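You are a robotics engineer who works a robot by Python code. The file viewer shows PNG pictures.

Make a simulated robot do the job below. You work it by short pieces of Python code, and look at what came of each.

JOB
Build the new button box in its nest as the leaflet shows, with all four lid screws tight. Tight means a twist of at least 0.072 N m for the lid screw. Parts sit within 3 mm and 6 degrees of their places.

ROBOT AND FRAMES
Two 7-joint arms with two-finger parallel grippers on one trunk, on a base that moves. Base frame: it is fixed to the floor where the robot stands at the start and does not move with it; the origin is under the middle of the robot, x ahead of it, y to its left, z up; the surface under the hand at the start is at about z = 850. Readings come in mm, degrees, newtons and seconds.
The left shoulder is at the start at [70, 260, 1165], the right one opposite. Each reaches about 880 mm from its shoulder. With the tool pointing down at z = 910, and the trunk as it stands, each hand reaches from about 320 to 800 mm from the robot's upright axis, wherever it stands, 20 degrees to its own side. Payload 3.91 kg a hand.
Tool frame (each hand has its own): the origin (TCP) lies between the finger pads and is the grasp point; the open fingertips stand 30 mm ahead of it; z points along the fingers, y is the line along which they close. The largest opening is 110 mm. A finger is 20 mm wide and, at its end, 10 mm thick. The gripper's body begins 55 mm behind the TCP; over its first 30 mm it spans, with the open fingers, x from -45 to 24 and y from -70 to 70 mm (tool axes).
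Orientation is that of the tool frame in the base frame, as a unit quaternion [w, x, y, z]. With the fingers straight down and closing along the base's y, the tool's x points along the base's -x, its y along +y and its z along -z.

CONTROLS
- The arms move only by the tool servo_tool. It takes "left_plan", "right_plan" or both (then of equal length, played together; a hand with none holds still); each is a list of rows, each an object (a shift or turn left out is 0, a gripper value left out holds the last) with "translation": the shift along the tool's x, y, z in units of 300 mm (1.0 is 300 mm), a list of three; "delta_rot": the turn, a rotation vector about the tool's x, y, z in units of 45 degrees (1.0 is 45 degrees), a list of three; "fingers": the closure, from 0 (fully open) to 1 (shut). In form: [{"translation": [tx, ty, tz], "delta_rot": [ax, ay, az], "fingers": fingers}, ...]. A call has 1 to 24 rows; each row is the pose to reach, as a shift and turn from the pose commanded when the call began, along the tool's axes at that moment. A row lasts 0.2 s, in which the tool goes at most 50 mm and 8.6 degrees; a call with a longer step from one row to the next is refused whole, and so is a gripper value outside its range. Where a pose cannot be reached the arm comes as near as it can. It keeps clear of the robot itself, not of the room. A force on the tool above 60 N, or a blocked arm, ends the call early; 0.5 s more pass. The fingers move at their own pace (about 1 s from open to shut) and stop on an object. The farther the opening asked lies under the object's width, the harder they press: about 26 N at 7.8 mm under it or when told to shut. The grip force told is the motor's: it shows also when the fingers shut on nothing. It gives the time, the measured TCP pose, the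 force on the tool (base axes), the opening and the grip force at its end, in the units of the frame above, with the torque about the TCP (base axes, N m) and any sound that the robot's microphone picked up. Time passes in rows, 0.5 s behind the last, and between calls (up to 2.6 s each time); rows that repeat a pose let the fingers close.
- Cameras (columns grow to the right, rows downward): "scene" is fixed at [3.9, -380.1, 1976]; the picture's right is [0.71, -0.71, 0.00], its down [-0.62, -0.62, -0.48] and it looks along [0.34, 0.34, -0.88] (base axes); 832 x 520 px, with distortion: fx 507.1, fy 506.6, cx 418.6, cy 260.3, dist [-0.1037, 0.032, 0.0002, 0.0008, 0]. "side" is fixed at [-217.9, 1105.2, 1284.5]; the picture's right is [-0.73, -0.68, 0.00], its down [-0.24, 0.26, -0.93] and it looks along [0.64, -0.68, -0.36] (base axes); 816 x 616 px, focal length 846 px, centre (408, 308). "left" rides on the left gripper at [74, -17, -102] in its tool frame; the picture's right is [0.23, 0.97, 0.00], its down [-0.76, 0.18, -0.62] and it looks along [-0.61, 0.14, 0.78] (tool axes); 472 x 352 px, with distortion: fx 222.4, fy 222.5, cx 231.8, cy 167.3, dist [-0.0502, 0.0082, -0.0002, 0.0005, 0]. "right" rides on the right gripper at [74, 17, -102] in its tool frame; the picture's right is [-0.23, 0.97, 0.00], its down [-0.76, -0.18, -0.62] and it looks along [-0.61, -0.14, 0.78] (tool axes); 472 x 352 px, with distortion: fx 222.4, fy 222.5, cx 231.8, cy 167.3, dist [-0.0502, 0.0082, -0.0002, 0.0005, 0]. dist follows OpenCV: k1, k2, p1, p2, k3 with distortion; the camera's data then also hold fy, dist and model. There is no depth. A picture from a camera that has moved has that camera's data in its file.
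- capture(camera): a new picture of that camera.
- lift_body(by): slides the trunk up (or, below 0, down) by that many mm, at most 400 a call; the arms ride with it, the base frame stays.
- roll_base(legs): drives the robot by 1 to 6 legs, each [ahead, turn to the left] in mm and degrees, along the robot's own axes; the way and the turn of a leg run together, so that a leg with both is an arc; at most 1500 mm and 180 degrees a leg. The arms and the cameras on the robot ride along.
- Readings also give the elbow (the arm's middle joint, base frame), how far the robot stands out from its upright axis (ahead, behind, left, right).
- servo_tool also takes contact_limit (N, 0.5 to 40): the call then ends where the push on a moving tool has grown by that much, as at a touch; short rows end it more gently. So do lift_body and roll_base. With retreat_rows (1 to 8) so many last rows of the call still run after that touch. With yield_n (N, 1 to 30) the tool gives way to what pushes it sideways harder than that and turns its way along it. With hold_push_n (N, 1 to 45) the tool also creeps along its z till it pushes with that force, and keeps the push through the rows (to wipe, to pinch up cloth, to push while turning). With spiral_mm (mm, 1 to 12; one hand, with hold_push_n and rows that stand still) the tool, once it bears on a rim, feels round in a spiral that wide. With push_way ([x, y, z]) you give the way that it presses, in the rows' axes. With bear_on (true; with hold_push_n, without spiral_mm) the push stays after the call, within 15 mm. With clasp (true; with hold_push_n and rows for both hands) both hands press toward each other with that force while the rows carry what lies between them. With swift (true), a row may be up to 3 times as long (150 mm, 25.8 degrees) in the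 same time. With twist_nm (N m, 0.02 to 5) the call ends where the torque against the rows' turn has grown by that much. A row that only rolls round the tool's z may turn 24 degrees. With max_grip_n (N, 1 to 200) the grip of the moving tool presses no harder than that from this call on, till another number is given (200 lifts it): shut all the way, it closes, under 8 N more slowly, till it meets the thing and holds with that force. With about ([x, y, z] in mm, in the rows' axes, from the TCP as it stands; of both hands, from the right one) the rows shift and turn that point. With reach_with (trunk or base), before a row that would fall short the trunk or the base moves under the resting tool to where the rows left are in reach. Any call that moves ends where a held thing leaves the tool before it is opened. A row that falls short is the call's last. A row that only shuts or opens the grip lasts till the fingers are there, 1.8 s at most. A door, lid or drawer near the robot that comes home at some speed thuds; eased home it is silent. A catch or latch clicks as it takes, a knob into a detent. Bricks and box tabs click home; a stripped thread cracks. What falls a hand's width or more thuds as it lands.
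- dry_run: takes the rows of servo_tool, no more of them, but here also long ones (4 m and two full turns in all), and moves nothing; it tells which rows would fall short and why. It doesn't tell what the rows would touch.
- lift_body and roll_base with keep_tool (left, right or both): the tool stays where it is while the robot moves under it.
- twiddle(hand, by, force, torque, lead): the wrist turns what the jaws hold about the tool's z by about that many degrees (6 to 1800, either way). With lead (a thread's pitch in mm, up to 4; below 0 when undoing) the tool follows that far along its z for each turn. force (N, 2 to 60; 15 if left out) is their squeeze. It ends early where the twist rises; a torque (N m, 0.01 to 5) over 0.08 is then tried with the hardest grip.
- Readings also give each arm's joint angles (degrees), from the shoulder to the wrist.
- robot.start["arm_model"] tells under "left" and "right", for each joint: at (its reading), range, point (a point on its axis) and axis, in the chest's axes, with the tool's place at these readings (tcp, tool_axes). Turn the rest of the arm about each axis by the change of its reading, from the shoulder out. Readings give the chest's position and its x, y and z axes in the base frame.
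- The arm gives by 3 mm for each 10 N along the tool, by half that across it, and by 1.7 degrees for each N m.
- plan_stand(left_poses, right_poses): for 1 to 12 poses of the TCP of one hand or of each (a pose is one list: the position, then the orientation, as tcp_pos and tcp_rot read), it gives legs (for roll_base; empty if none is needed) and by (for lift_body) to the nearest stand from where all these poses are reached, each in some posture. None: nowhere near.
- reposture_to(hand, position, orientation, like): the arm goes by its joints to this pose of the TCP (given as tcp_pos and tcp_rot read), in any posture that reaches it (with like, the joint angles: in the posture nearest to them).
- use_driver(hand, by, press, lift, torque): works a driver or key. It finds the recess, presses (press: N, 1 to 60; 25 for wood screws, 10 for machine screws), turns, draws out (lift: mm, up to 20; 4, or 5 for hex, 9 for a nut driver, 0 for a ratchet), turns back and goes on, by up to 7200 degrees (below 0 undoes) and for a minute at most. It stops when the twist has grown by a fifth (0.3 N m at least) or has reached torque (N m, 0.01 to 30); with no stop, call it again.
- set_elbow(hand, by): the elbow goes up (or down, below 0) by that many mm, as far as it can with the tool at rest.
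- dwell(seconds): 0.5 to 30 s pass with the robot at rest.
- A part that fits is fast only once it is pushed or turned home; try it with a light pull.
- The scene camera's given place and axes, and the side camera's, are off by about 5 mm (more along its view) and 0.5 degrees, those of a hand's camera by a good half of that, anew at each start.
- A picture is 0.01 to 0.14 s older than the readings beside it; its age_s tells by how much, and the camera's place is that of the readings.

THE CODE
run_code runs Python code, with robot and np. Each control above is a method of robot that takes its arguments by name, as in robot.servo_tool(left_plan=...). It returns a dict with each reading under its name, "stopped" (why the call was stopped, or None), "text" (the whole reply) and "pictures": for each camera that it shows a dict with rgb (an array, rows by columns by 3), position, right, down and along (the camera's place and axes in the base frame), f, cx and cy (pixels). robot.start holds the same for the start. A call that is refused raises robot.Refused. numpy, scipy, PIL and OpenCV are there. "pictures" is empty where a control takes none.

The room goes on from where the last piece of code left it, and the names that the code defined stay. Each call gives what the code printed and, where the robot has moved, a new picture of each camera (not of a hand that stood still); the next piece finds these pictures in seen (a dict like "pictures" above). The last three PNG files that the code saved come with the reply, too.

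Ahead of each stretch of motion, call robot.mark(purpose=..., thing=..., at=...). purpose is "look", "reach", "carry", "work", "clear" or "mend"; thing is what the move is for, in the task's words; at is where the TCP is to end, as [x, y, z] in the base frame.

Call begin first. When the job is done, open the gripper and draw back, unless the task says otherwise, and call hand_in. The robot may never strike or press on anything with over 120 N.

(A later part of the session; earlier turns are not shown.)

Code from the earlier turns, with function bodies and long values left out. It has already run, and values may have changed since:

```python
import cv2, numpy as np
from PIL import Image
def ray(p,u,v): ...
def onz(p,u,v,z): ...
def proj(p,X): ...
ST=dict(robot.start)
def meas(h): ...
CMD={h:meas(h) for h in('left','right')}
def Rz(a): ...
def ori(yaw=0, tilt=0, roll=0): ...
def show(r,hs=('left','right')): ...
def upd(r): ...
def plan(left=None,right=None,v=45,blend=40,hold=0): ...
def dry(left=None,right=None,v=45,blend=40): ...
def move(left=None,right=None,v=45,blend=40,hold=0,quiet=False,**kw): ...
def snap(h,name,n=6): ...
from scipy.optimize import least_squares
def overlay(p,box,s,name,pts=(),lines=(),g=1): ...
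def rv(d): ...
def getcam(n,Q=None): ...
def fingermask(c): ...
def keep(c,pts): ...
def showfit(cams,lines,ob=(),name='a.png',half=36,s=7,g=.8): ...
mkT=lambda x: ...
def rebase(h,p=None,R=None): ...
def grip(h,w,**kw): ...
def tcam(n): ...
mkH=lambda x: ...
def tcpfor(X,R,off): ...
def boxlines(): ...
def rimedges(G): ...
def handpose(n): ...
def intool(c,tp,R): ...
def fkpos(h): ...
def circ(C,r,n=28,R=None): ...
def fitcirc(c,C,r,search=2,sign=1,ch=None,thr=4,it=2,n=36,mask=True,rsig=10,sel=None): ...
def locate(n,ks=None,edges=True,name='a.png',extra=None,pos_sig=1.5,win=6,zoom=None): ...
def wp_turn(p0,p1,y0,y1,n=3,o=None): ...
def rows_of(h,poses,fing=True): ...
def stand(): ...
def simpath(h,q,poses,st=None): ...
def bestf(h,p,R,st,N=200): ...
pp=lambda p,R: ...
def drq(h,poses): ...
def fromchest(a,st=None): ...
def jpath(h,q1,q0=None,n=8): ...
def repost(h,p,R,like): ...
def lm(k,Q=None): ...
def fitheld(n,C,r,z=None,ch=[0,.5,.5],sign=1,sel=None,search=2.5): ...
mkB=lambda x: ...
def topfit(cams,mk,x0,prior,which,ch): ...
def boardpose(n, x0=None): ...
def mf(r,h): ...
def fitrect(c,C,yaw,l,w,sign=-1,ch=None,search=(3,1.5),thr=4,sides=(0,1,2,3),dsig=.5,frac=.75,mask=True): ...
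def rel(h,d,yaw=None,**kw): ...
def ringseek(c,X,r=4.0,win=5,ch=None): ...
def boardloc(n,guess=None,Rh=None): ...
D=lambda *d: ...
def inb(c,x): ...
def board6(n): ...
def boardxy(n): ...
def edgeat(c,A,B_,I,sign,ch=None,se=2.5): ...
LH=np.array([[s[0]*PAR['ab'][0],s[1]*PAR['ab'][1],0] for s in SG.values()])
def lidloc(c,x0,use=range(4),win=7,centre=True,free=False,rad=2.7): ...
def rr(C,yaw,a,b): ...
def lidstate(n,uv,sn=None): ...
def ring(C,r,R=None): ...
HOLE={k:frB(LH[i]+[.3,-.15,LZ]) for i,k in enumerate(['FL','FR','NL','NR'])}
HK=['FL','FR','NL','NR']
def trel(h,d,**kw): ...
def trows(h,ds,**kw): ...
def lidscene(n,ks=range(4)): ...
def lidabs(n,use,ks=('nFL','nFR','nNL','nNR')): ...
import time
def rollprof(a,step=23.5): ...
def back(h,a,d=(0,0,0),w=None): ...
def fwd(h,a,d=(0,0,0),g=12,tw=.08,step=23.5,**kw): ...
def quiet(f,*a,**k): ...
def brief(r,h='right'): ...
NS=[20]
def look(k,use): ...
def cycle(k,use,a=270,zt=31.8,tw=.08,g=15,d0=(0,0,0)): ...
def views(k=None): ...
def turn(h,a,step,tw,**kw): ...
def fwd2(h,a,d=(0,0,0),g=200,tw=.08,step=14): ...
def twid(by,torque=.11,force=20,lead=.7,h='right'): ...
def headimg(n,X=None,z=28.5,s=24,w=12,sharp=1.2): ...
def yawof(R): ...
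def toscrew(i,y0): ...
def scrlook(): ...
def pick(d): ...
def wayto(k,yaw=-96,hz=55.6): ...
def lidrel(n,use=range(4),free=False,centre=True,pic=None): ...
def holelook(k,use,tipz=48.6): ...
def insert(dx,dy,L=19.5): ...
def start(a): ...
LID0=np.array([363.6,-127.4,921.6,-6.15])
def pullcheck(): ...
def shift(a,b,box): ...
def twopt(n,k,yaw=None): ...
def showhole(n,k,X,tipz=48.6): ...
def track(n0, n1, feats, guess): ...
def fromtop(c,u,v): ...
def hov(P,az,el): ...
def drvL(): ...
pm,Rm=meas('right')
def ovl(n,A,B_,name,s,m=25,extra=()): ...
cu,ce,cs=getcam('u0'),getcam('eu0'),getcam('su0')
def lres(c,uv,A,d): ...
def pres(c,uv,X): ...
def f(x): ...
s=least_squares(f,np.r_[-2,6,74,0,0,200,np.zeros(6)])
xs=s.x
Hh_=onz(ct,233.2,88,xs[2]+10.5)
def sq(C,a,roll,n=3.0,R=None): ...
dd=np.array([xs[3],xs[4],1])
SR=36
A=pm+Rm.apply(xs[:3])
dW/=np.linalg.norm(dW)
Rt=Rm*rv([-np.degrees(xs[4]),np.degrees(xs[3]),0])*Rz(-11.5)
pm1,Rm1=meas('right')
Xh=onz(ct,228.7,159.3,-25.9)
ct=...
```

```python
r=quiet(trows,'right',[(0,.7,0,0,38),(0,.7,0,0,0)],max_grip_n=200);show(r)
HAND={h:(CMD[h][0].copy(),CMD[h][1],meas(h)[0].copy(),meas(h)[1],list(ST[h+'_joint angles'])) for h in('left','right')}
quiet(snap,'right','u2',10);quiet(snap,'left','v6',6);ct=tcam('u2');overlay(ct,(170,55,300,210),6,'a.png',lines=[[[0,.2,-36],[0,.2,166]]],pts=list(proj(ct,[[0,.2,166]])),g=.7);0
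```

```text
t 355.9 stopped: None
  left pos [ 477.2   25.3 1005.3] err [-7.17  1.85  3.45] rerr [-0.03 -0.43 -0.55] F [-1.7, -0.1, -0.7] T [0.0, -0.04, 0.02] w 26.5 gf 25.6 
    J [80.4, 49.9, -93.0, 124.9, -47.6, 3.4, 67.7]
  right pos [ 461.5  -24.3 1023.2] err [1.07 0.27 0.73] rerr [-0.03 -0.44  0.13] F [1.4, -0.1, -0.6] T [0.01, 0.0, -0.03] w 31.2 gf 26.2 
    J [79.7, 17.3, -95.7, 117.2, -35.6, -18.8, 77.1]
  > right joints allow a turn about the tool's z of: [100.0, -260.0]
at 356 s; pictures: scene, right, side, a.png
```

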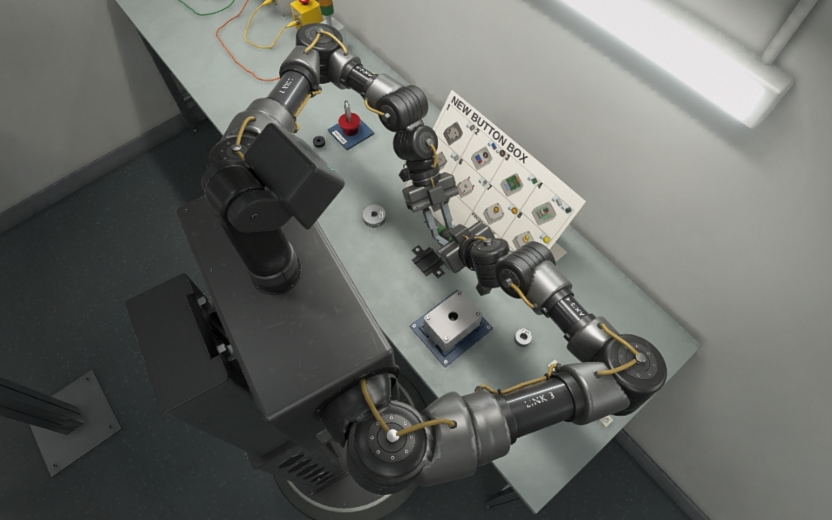

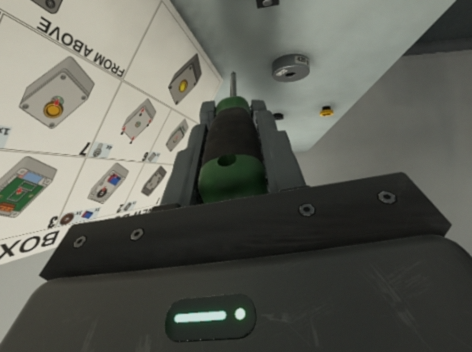

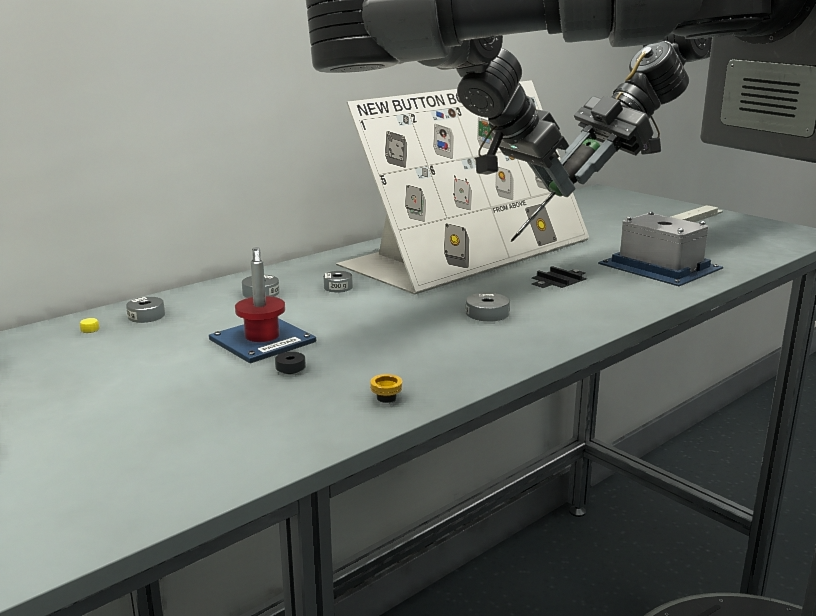

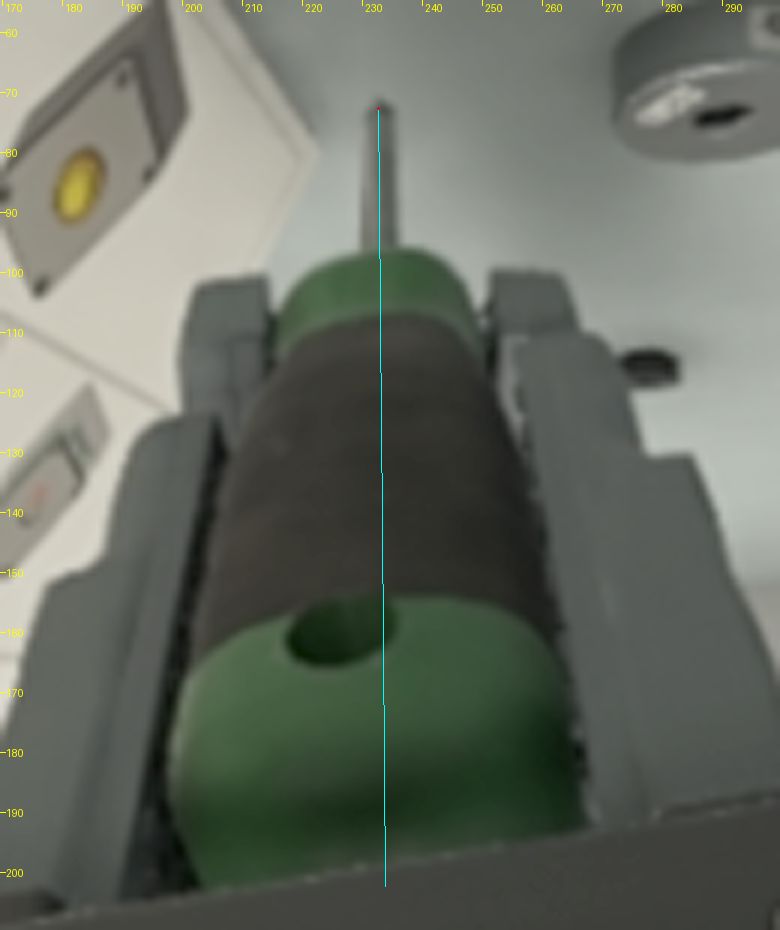

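```python
pLh,RLh=CMD['left']
robot.mark(purpose='clear',thing='screwdriver',at=(pLh-RLh.apply([0,0,50])).tolist())
r=quiet(trows,'left',[(0,0,0,0,46),(0,0,-12,0,46),(0,0,-36,0,46),(0,0,-50,0,46)]);show(r)
quiet(snap,'right','u3',10);ct=tcam('u3');overlay(ct,(170,55,300,210),6,'a.png',lines=[[[0,.2,-36],[0,.2,166]]],pts=list(proj(ct,[[0,.2,166]])),g=.7)
TL=165.8
quiet(snap,'scene','su3',12);s=getcam('su3');overlay(s,(415,280,490,350),12,'b.png',pts=list(proj(s,[HOLE[k]+[0,0,(2 if k=='FR' else 6)-2] for k in HK]+[LID0[:3]-[0,0,2]])),g=1.2)
H=HOLE['FL']
WR=[([440,-70,1085],ori(100,25)),(H+[0,0,7.5+TL+16],ori(-205)),(H+[0,0,7.5+TL+9],ori(-160))]
dry(right=WR,v=42);PP,_=plan(right=WR,v=42)
for p_,R_,o_ in PP['right']: print(p_.round(),'tip',(p_+R_.apply([0,0,TL])).round())
```

```text
t 357.5 stopped: None
  left pos [ 486.9   57.3 1046.6] err [-7.4   3.28  6.44] rerr [-0.03 -0.43 -0.55] F [-0.2, -0.2, -0.3] T [-0.01, -0.02, 0.04] w 45.5 gf 0.0 
    J [85.2, 55.3, -90.4, 126.8, -51.0, 10.2, 68.9]
  right pos [ 461.8  -24.4 1022.7] err [1.37 0.17 0.23] rerr [-0.06 -0.32  0.27] F [0.2, 0.2, 0.0] T [-0.02, 0.03, 0.02] w 31.9 gf 26.2 
    J [79.7, 17.3, -95.7, 117.1, -35.6, -18.6, 77.0]
  > left joints allow a turn about the tool's z of: [240.0, -100.0]
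21 rows: every row is in reach
[ 459.  -29. 1028.] tip [492.  88. 915.]
[ 455.  -37. 1039.] tip [479.  72. 917.]
[ 450.  -47. 1053.] tip [463.  52. 921.]
[ 446.  -57. 1068.] tip [447.  29. 926.]
[ 441.  -67. 1080.] tip [433.   7. 932.]
[ 438.  -73. 1087.] tip [424. -10. 934.]
[ 434.  -76. 1090.] tip [419. -22. 935.]
[ 431.  -80. 1093.] tip [415. -34. 935.]
[ 428.  -84. 1096.] tip [412. -46. 936.]
[ 425.  -87. 1099.] tip [411. -58. 937.]
[ 422.  -91. 1102.] tip [410. -70. 938.]
[ 419.  -95. 1105.] tip [410. -82. 940.]
[ 415.  -98. 1108.] tip [411. -93. 943.]
[ 413. -101. 1110.] tip [ 413. -100.  944.]
[ 413. -101. 1110.] tip [ 413. -101.  944.]
[ 413. -101. 1108.] tip [ 413. -101.  943.]
[ 413. -101. 1107.] tip [ 413. -101.  942.]
[ 413. -101. 1106.] tip [ 413. -101.  941.]
[ 413. -101. 1105.] tip [ 413. -101.  939.]
[ 413. -101. 1104.] tip [ 413. -101.  939.]
[ 413. -101. 1104.] tip [ 413. -101.  938.]
at 357 s; pictures: scene, left, side, a.png, b.png
```

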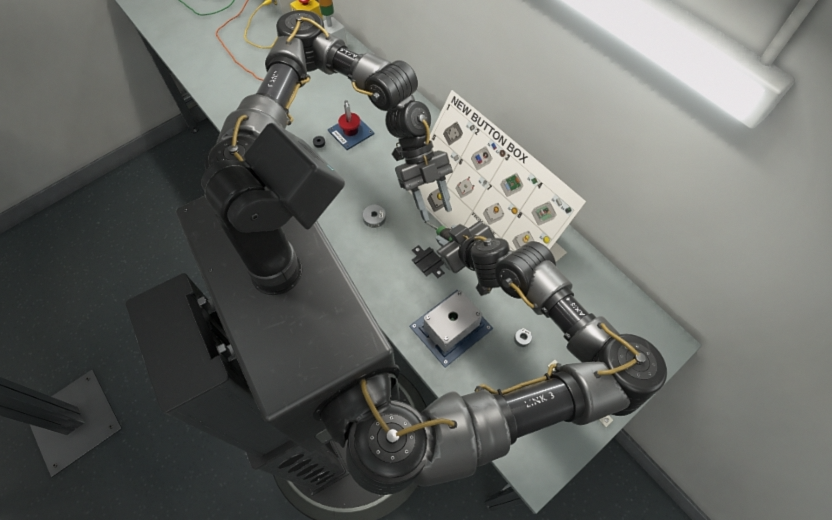

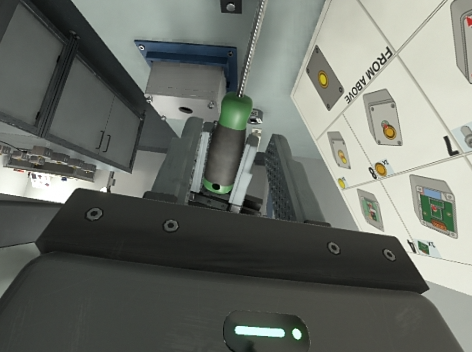

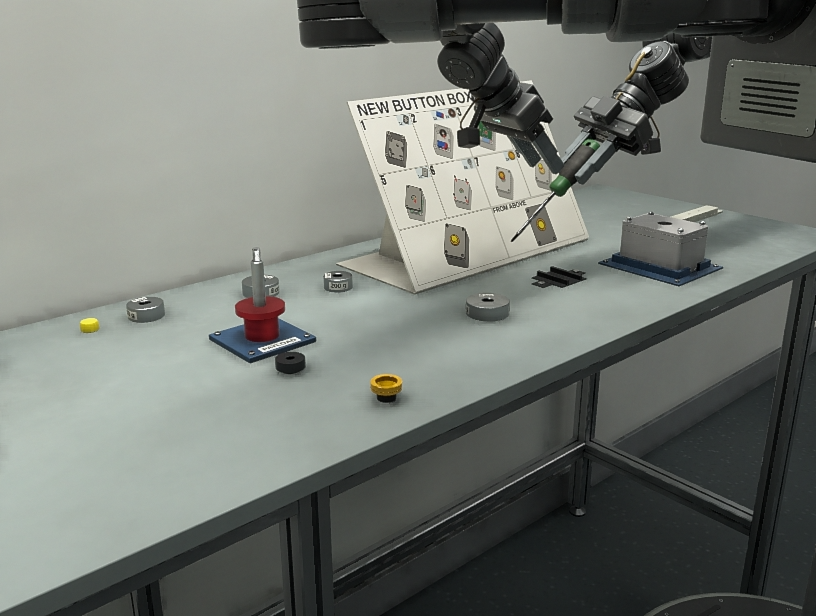

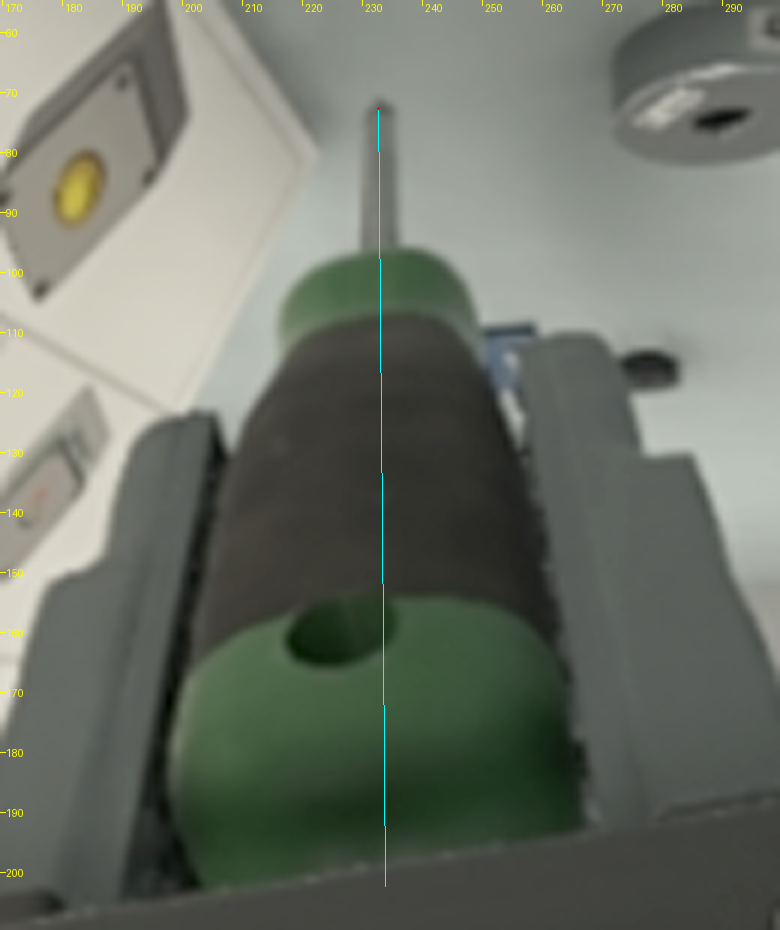

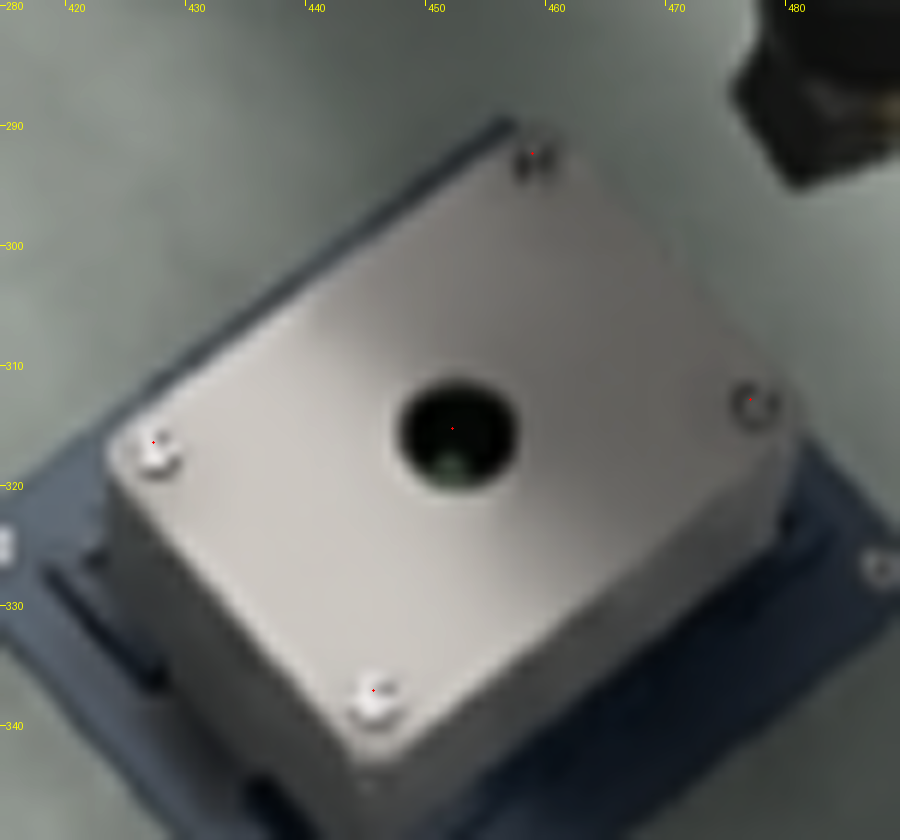

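```python
LID0=np.array([363.6,-128.6,921.6,-6.15])
for i,k in enumerate(HK): HOLE[k]=LID0[:3]+Rz(LID0[3]).apply(LH[i])
H=HOLE['FL']
WR=[([438,-72,1088],ori(112,24)),(H+[0,3,7.5+TL+15],ori(-180,2)),(H+[0,0,7.5+TL+8],ori(-160))]
robot.mark(purpose='carry',thing='screwdriver',at=WR[-1][0].tolist())
r=move(right=WR,v=42)
def drvlook(k,hz):
    NS[0]+=1;n='k%d'%NS[0];quiet(snap,'right',n,16);quiet(snap,'side','e'+n,8);quiet(snap,'left','l'+n,8)
    p,R=meas('right');T=p+R.apply([.5,.8,TL]);Hd=HOLE[k]+[0,0,hz];print(n,'tip-head by readings',T-Hd)
    c=getcam(n);a=overlay(c,(208,48,258,98),14,None,g=.8,pts=list(proj(c,[T])),lines=[ring(Hd-[0,0,1],4)])
    e=getcam('e'+n);u,v=proj(e,Hd-[0,0,2])[0].astype(int);b=overlay(e,(u-12,v-17,u+13,v+8),14,None,pts=list(proj(e,[T-[0,0,2],Hd-[0,0,2]])))
    l=getcam('l'+n);u,v=np.clip(proj(l,Hd-[0,0,2])[0].astype(int),15,330);b2=overlay(l,(u-12,v-10,u+13,v+15),14,None,g=.8)
    Image.fromarray(np.hstack([a,np.vstack([b,b2])])).save('a.png');overlay(c,(130,0,340,150),5,'b.png',g=.8);return n
n=drvlook('FL',7.5)
```

```text
t 361.8 stopped: None
  right pos [ 413.3 -102.6 1104.3] err [ 0.37 -0.    1.4 ] rerr [ 0.19 -0.43  0.39] F [0.2, -1.0, -0.9] T [-0.03, 0.0, 0.0] w 31.9 gf 26.6 
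    J [119.3, -1.5, -105.9, 117.1, -61.8, 18.2, -5.5]
  > right joints allow a turn about the tool's z of: [180.0, -170.0]
k51 tip-head by readings [ 2.36 -0.02  9.41]
at 362 s; pictures: scene, right, side, a.png, b.png
```

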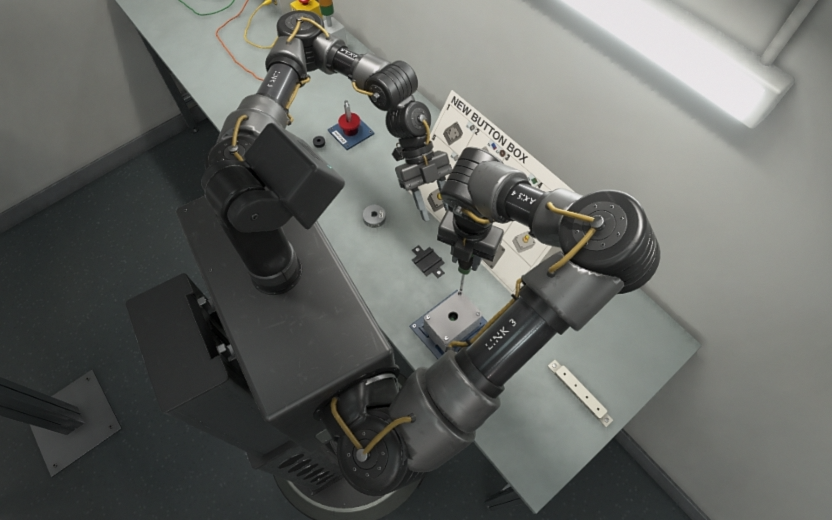

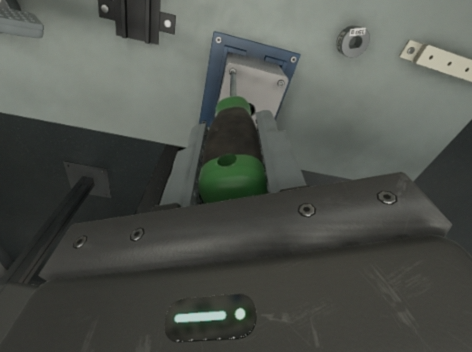

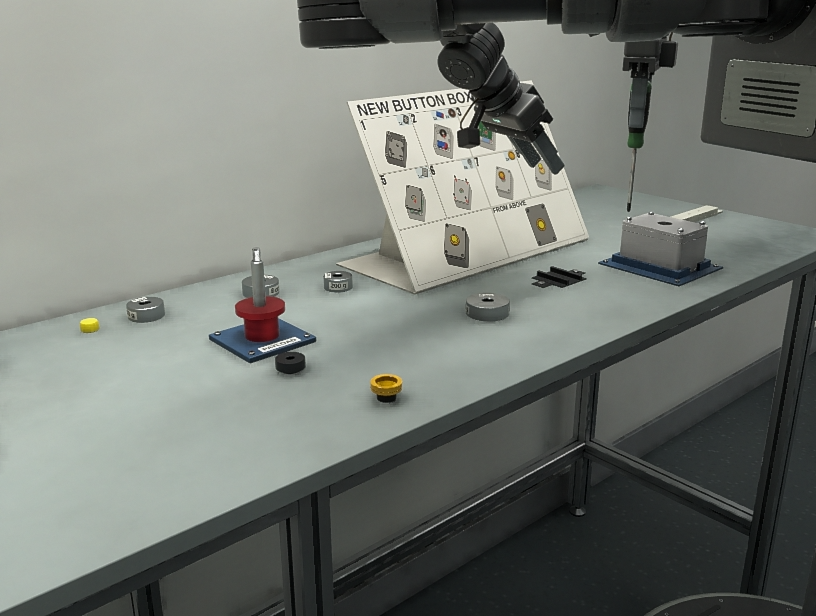

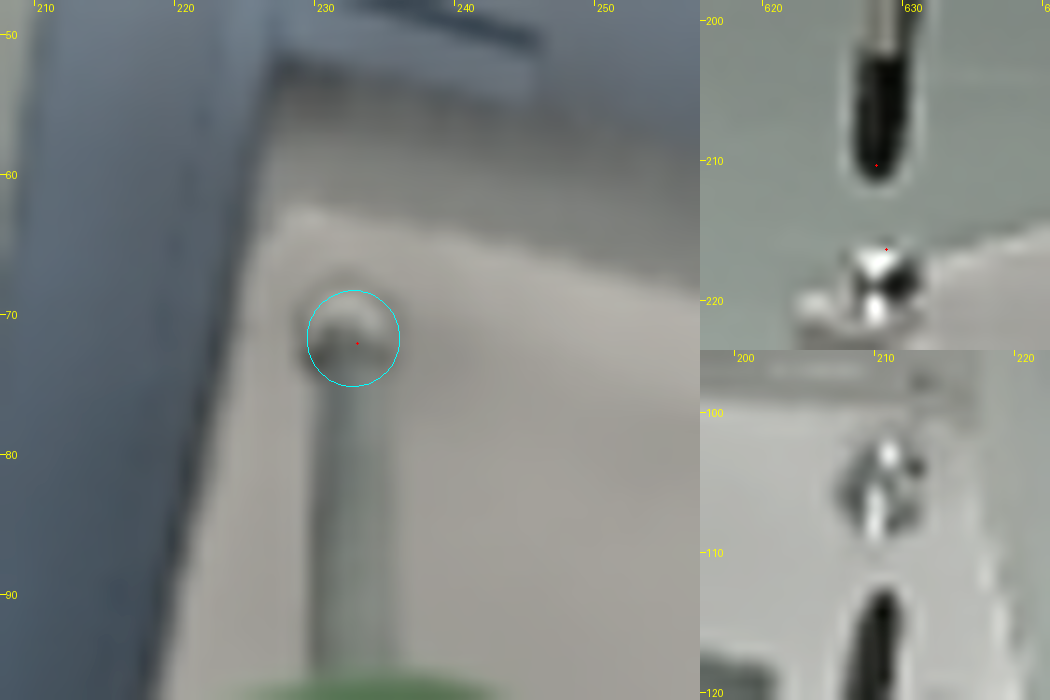

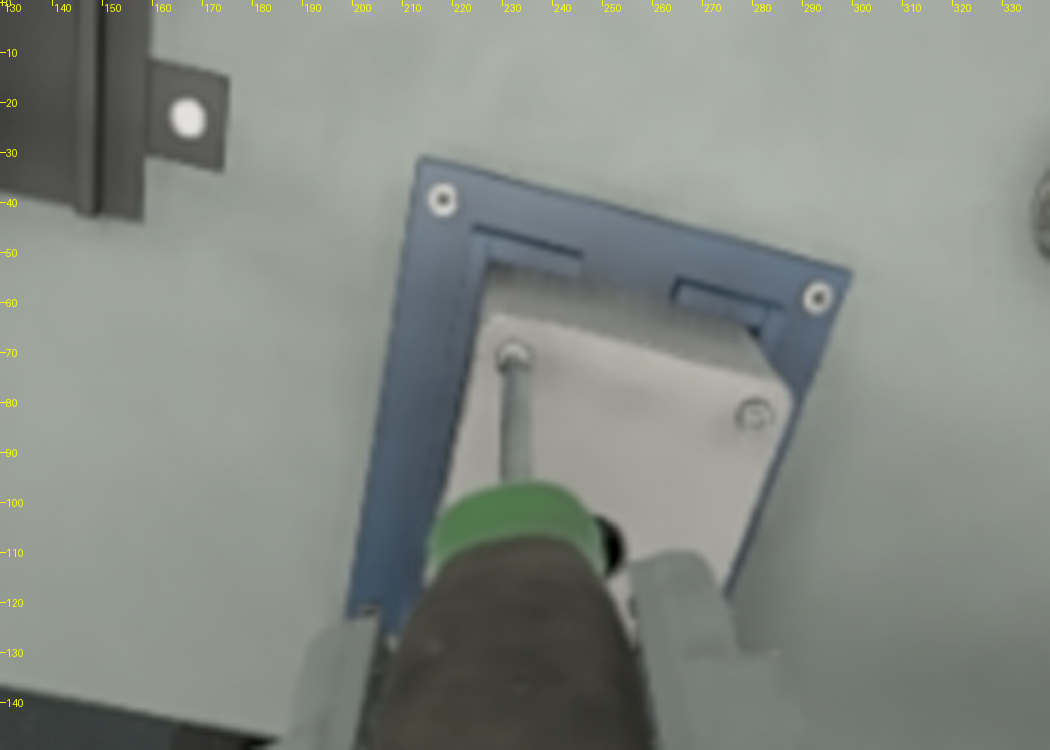

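```python
def tipoff(n,k,hz,obs):
    Hd=HOLE[k]+[0,0,hz];A_=[];b_=[]
    for pre,(t,h,sg) in obs.items():
        c=getcam(pre+n);u0=proj(c,Hd)[0];J=np.array([proj(c,Hd+e_)[0]-u0 for e_ in np.eye(3)]).T;sg=np.array(sg,float)*np.ones(2);A_.append(J/sg[:,None]);b_.append((np.array(t)-np.array(h))/sg)
    A_,b_=np.vstack(A_),np.concatenate(b_);x=np.linalg.lstsq(A_,b_,rcond=None)[0];print('tip-head',x,'res',A_@x-b_);return x
d=tipoff(n,'FL',7.5,{'':((233.1,72),(232.3,71.1),(.3,.5)),'e':((628.2,211.5),(628.7,216.5),(.3,.5)),'l':((210.7,112.6),(210.3,107),(.3,.5))})
```

```text
tip-head [ 1.75 -0.69  8.18] res [-0.13 -0.93  0.69 -0.49 -0.15 -0.29]
at 362 s; pictures: none, as the robot has not moved
```

```python
TO=np.array([.5,.8,TL+1])
def upright(dtip,yaw=None):
    p,R=meas('right');CMD['right']=(p,R);Rn=ori(yawof(R) if yaw is None else yaw);T=p+R.apply(TO)+dtip
    r=move(right=[(T-Rn.apply(TO),Rn)],v=8,quiet=True);brief(r);return r
r=upright(np.array([-1.55,.6,-3]))
n=drvlook('FL',7.5);print(np.degrees((meas('right')[1]*CMD['right'][1].inv()).as_rotvec()))
```

```text
t 362.3 F [-0.8, 0.8, -0.5] T [0.01, 0.03, 0.0] w 31.9 gf 25.5 j7 -5.6 j1 118.9  []
k52 tip-head by readings [ 1.23 -0.43  4.7 ]
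[-0.23 -0.04  0.  ]
at 362 s; pictures: scene, right, side, a.png, b.png
```

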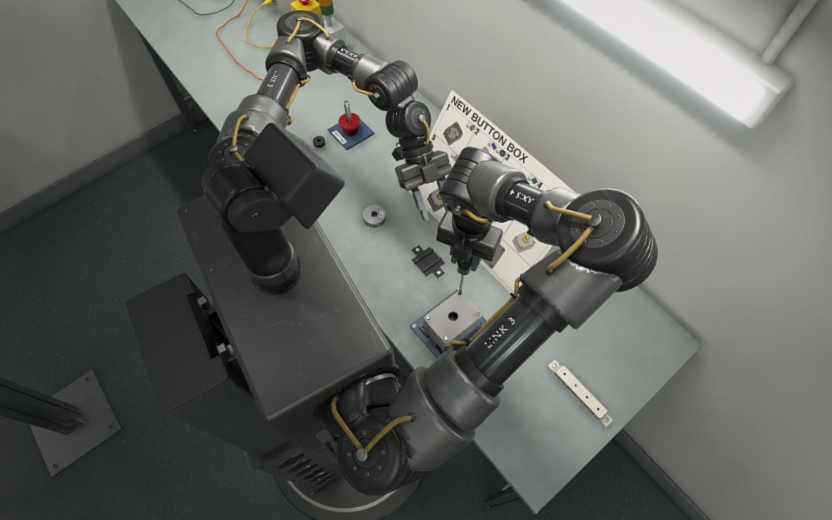

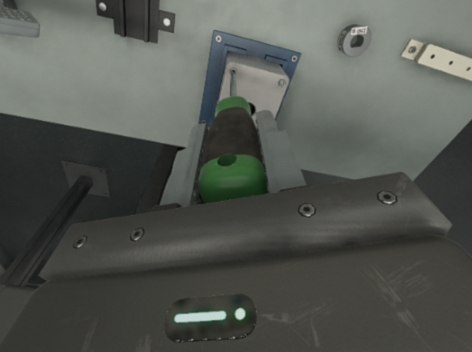

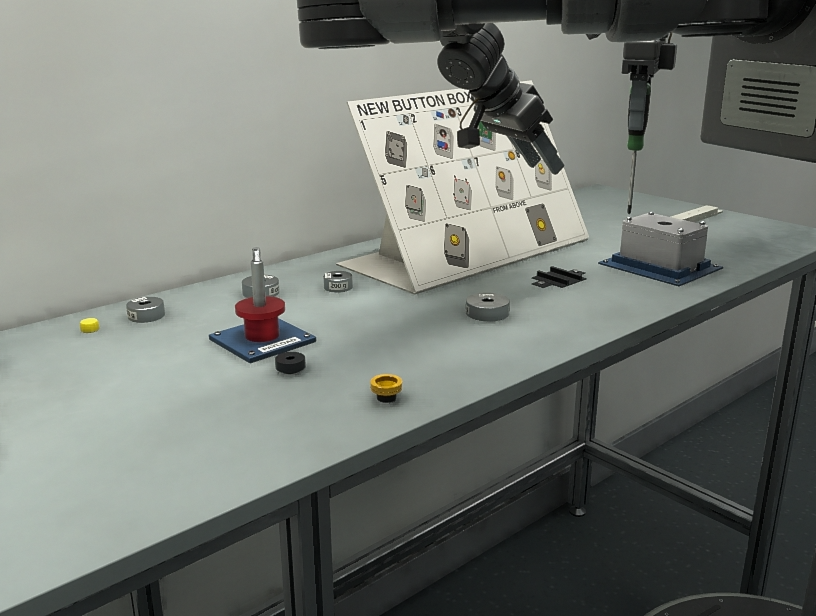

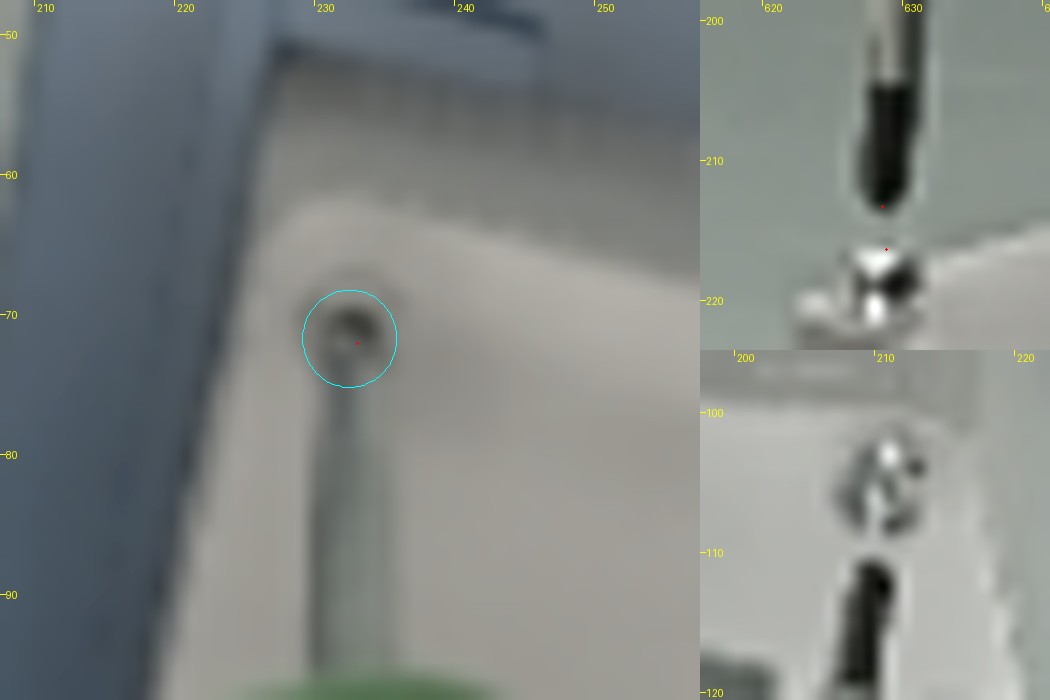

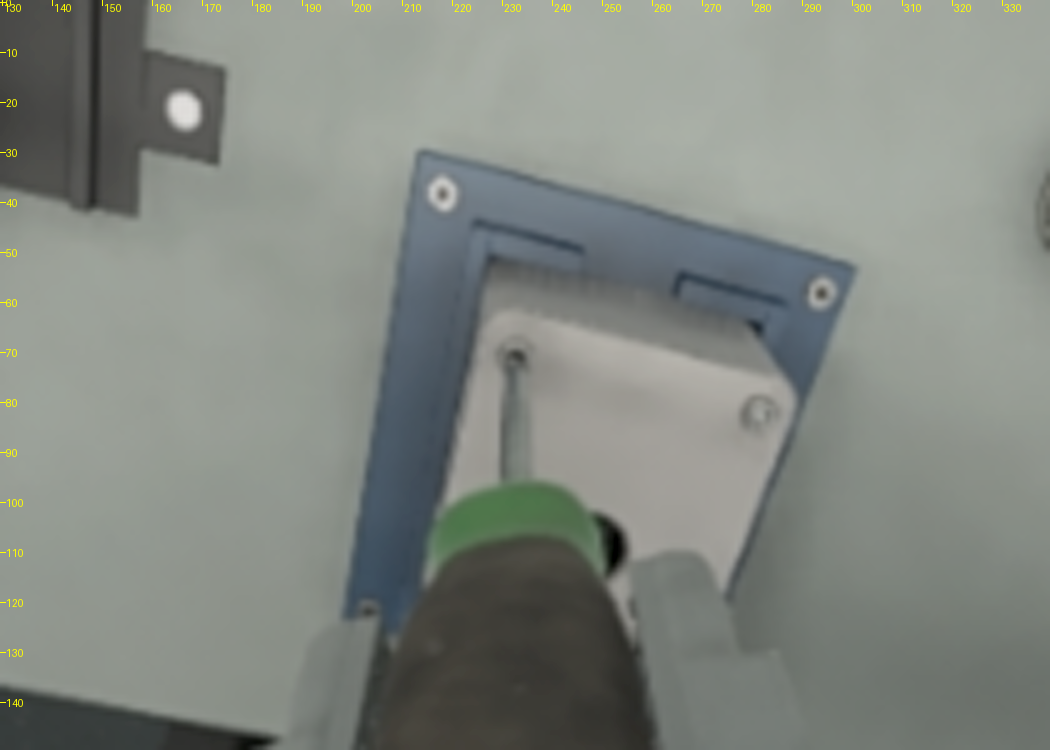

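```python
d=tipoff(n,'FL',7.5,{'':((233.1,72),(232.5,70.8),(.3,.5)),'e':((628.7,213.6),(628.7,216.5),(.3,.5)),'l':((210.1,110.5),(210.3,107),(.3,.5))})
def drive(by=3600,torque=.115,press=10):
    robot.mark(purpose='work',thing='lid screw',at=(meas('right')[0]-[0,0,10]).tolist())
    t0=ST['t'];w0=time.time();z0=meas('right')[0][2]
    r=upd(robot.use_driver(hand='right',by=by,press=press,lift=4,torque=torque));rebase('right');show(r,['right']);print('dt',r['t']-t0,'wall',time.time()-w0,'dz',meas('right')[0][2]-z0,'lean',np.degrees(meas('right')[1].apply([0,0,1])[:2]),'yaw',yawof(meas('right')[1]),'chest',r['chest position']);return r
r=drive()
n=drvlook('FL',3.1)
```

```text
tip-head [ 0.44 -0.56  4.99] res [-0.19 -0.68  0.71 -0.49  0.06 -0.31]
t 422.4 stopped: None
  right pos [ 413.5 -101.9 1094.9] err [0. 0. 0.] rerr [0. 0. 0.] F [-0.6, -0.3, -1.2] T [0.01, 0.01, 0.01] w 31.9 gf 26.1 
    J [108.8, -0.3, -94.8, 115.8, -77.3, 14.8, 130.6]
  > turned: 899.0
dt 60.099999999999966 wall 171.01111912727356 dz -4.699999999999818 lean [ 0.06 -0.1 ] yaw 62.26154758534435 chest [41.5, -11.6, 1283.3]
k53 tip-head by readings [-0.2   0.34  4.4 ]
at 422 s; pictures: scene, right, side, a.png, b.png
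```

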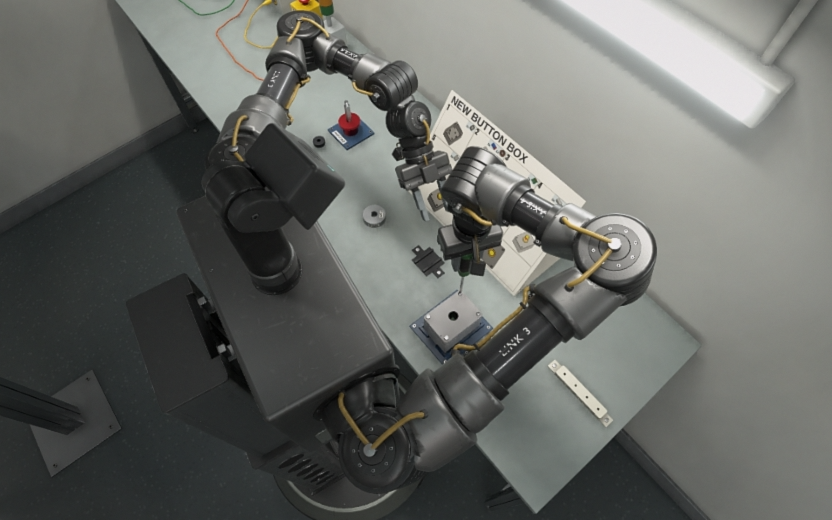

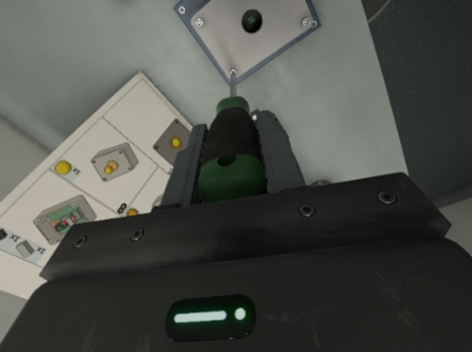

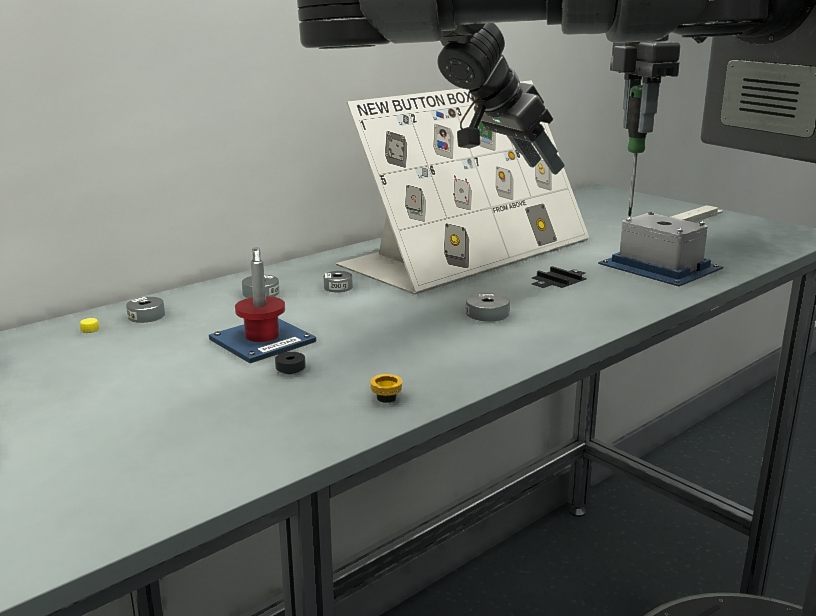

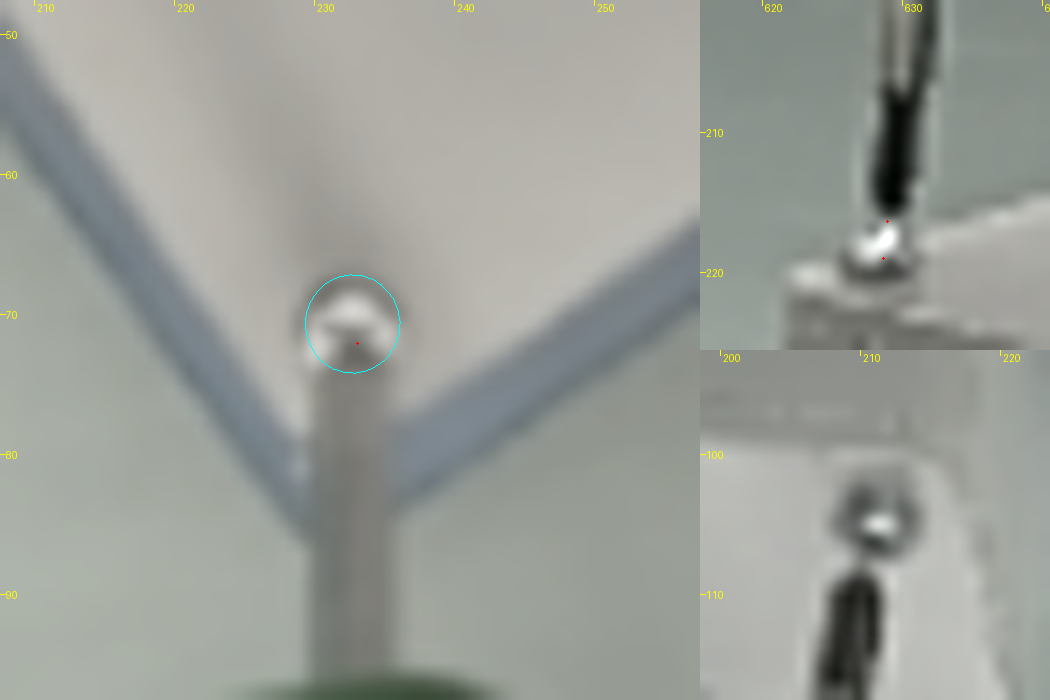

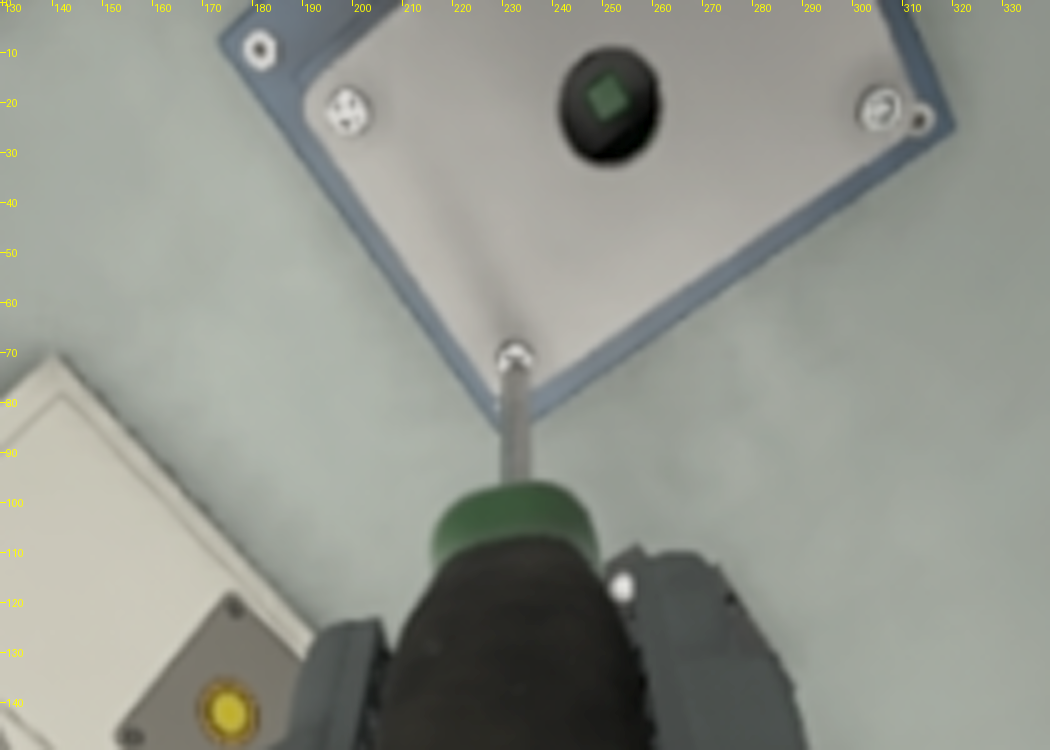

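```python
r=drive()
n=drvlook('FL',3.1)
```

```text
t 440.4 stopped: the twist has grown
  right pos [ 415.1 -100.1 1089.7] err [0. 0. 0.] rerr [0. 0. 0.] F [0.6, 0.2, 1.7] T [-0.02, 0.11, 0.01] w 31.9 gf 26.0 
    J [112.2, -1.2, -100.5, 115.0, -70.6, 16.3, 81.2]
  > turned: 303.0
  > stopped: the twist has grown
dt 18.0 wall 63.11328887939453 dz -5.2000000000000455 lean [-0.8  -0.15] yaw 111.34775359551067 chest [42.6, -11.2, 1282.7]
k54 tip-head by readings [-0.7   1.3  -0.77]
at 440 s; pictures: scene, right, side, a.png, b.png
```

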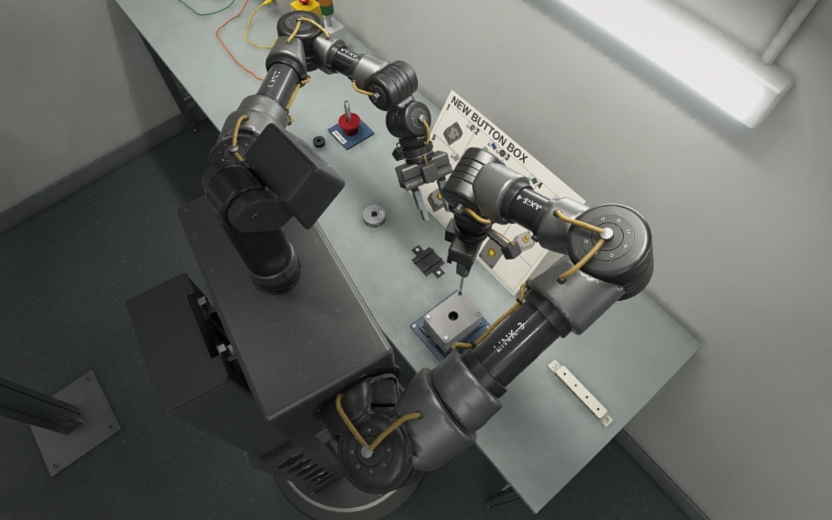

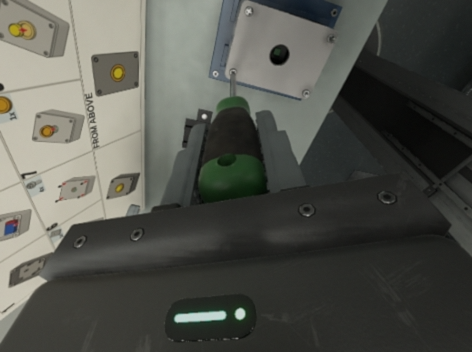

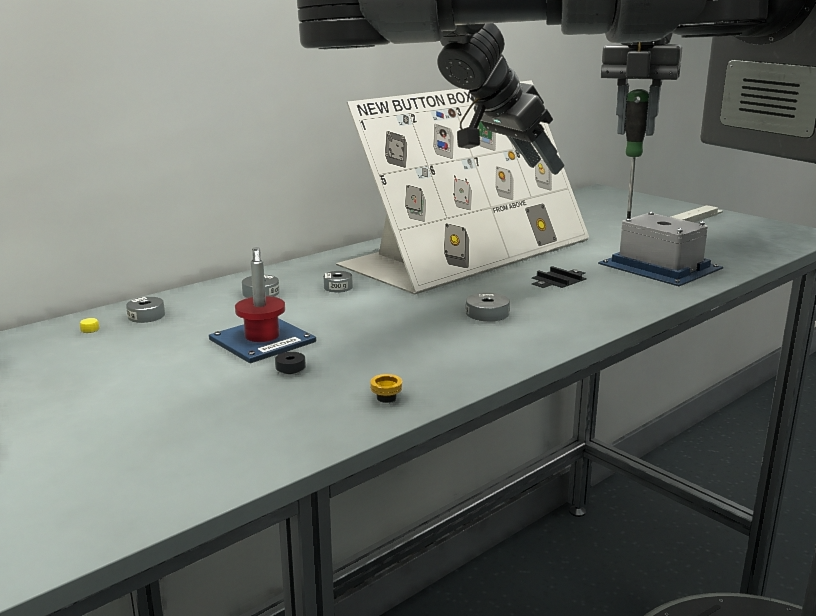

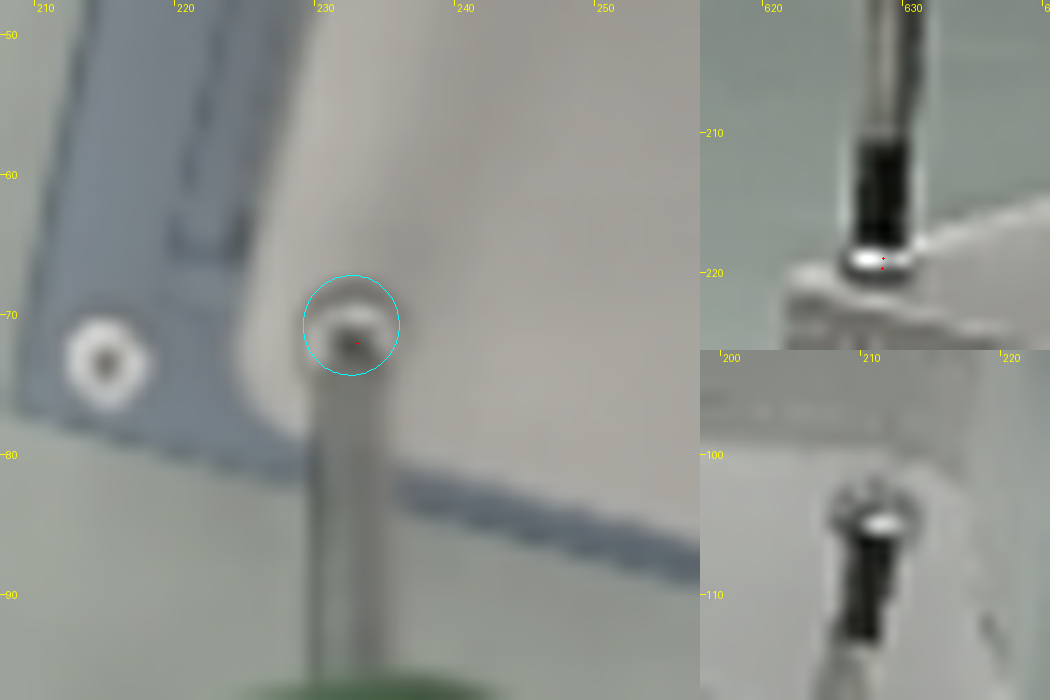

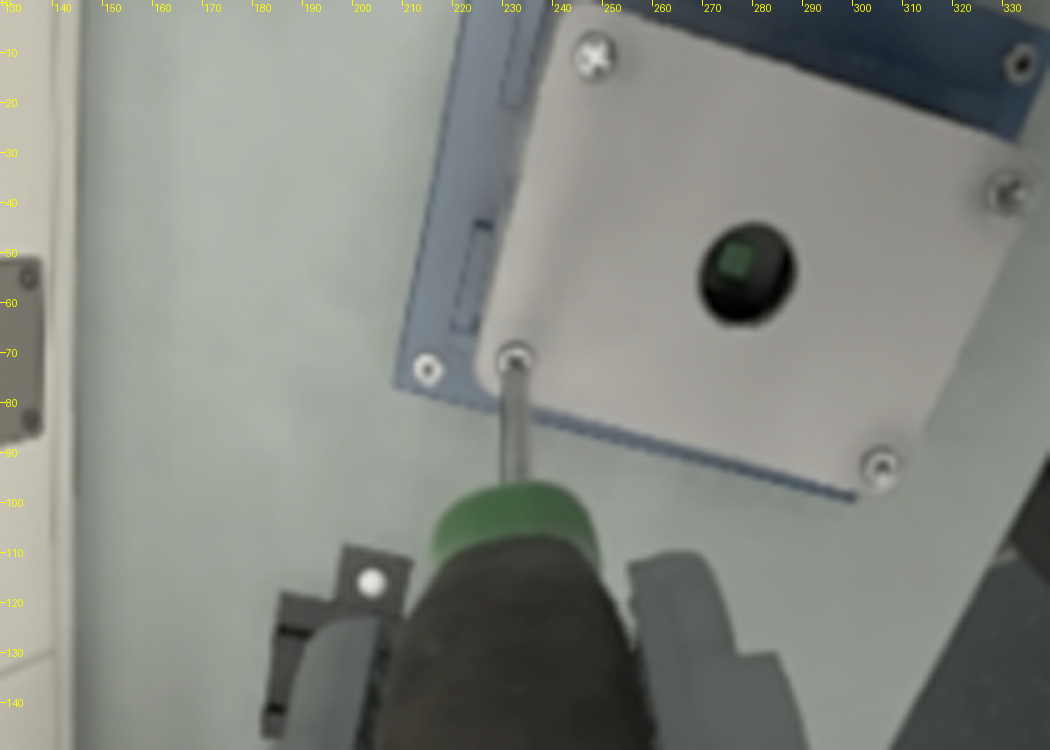

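```python
quiet(snap,'left','lk54',30);quiet(snap,'side','ek54',20)
ims=[overlay(getcam('l'+m),(202,96,220,112),20,None,g=.8) for m in('k51','k53','k54')]
l=getcam('lk54');print({k:proj(l,HOLE[k]-[0,0,2])[0].round(1) for k in HK})
ims2=[overlay(getcam('e'+m),(620,210,638,226),20,None) for m in('k51','k53','k54')]
Image.fromarray(np.vstack([np.hstack(ims),np.hstack(ims2)])).save('a.png')
overlay(l,(135,80,235,140),12,'b.png',g=.8);overlay(getcam('ek54'),(615,200,715,245),12,'c.png');0
```

```text
{'FL': array([211.7, 101.8]), 'FR': array([216.3, 120.1]), 'NL': array([150.7,  95.5]), 'NR': array([164.5, 114.2])}
at 440 s; pictures: a.png, b.png, c.png
```

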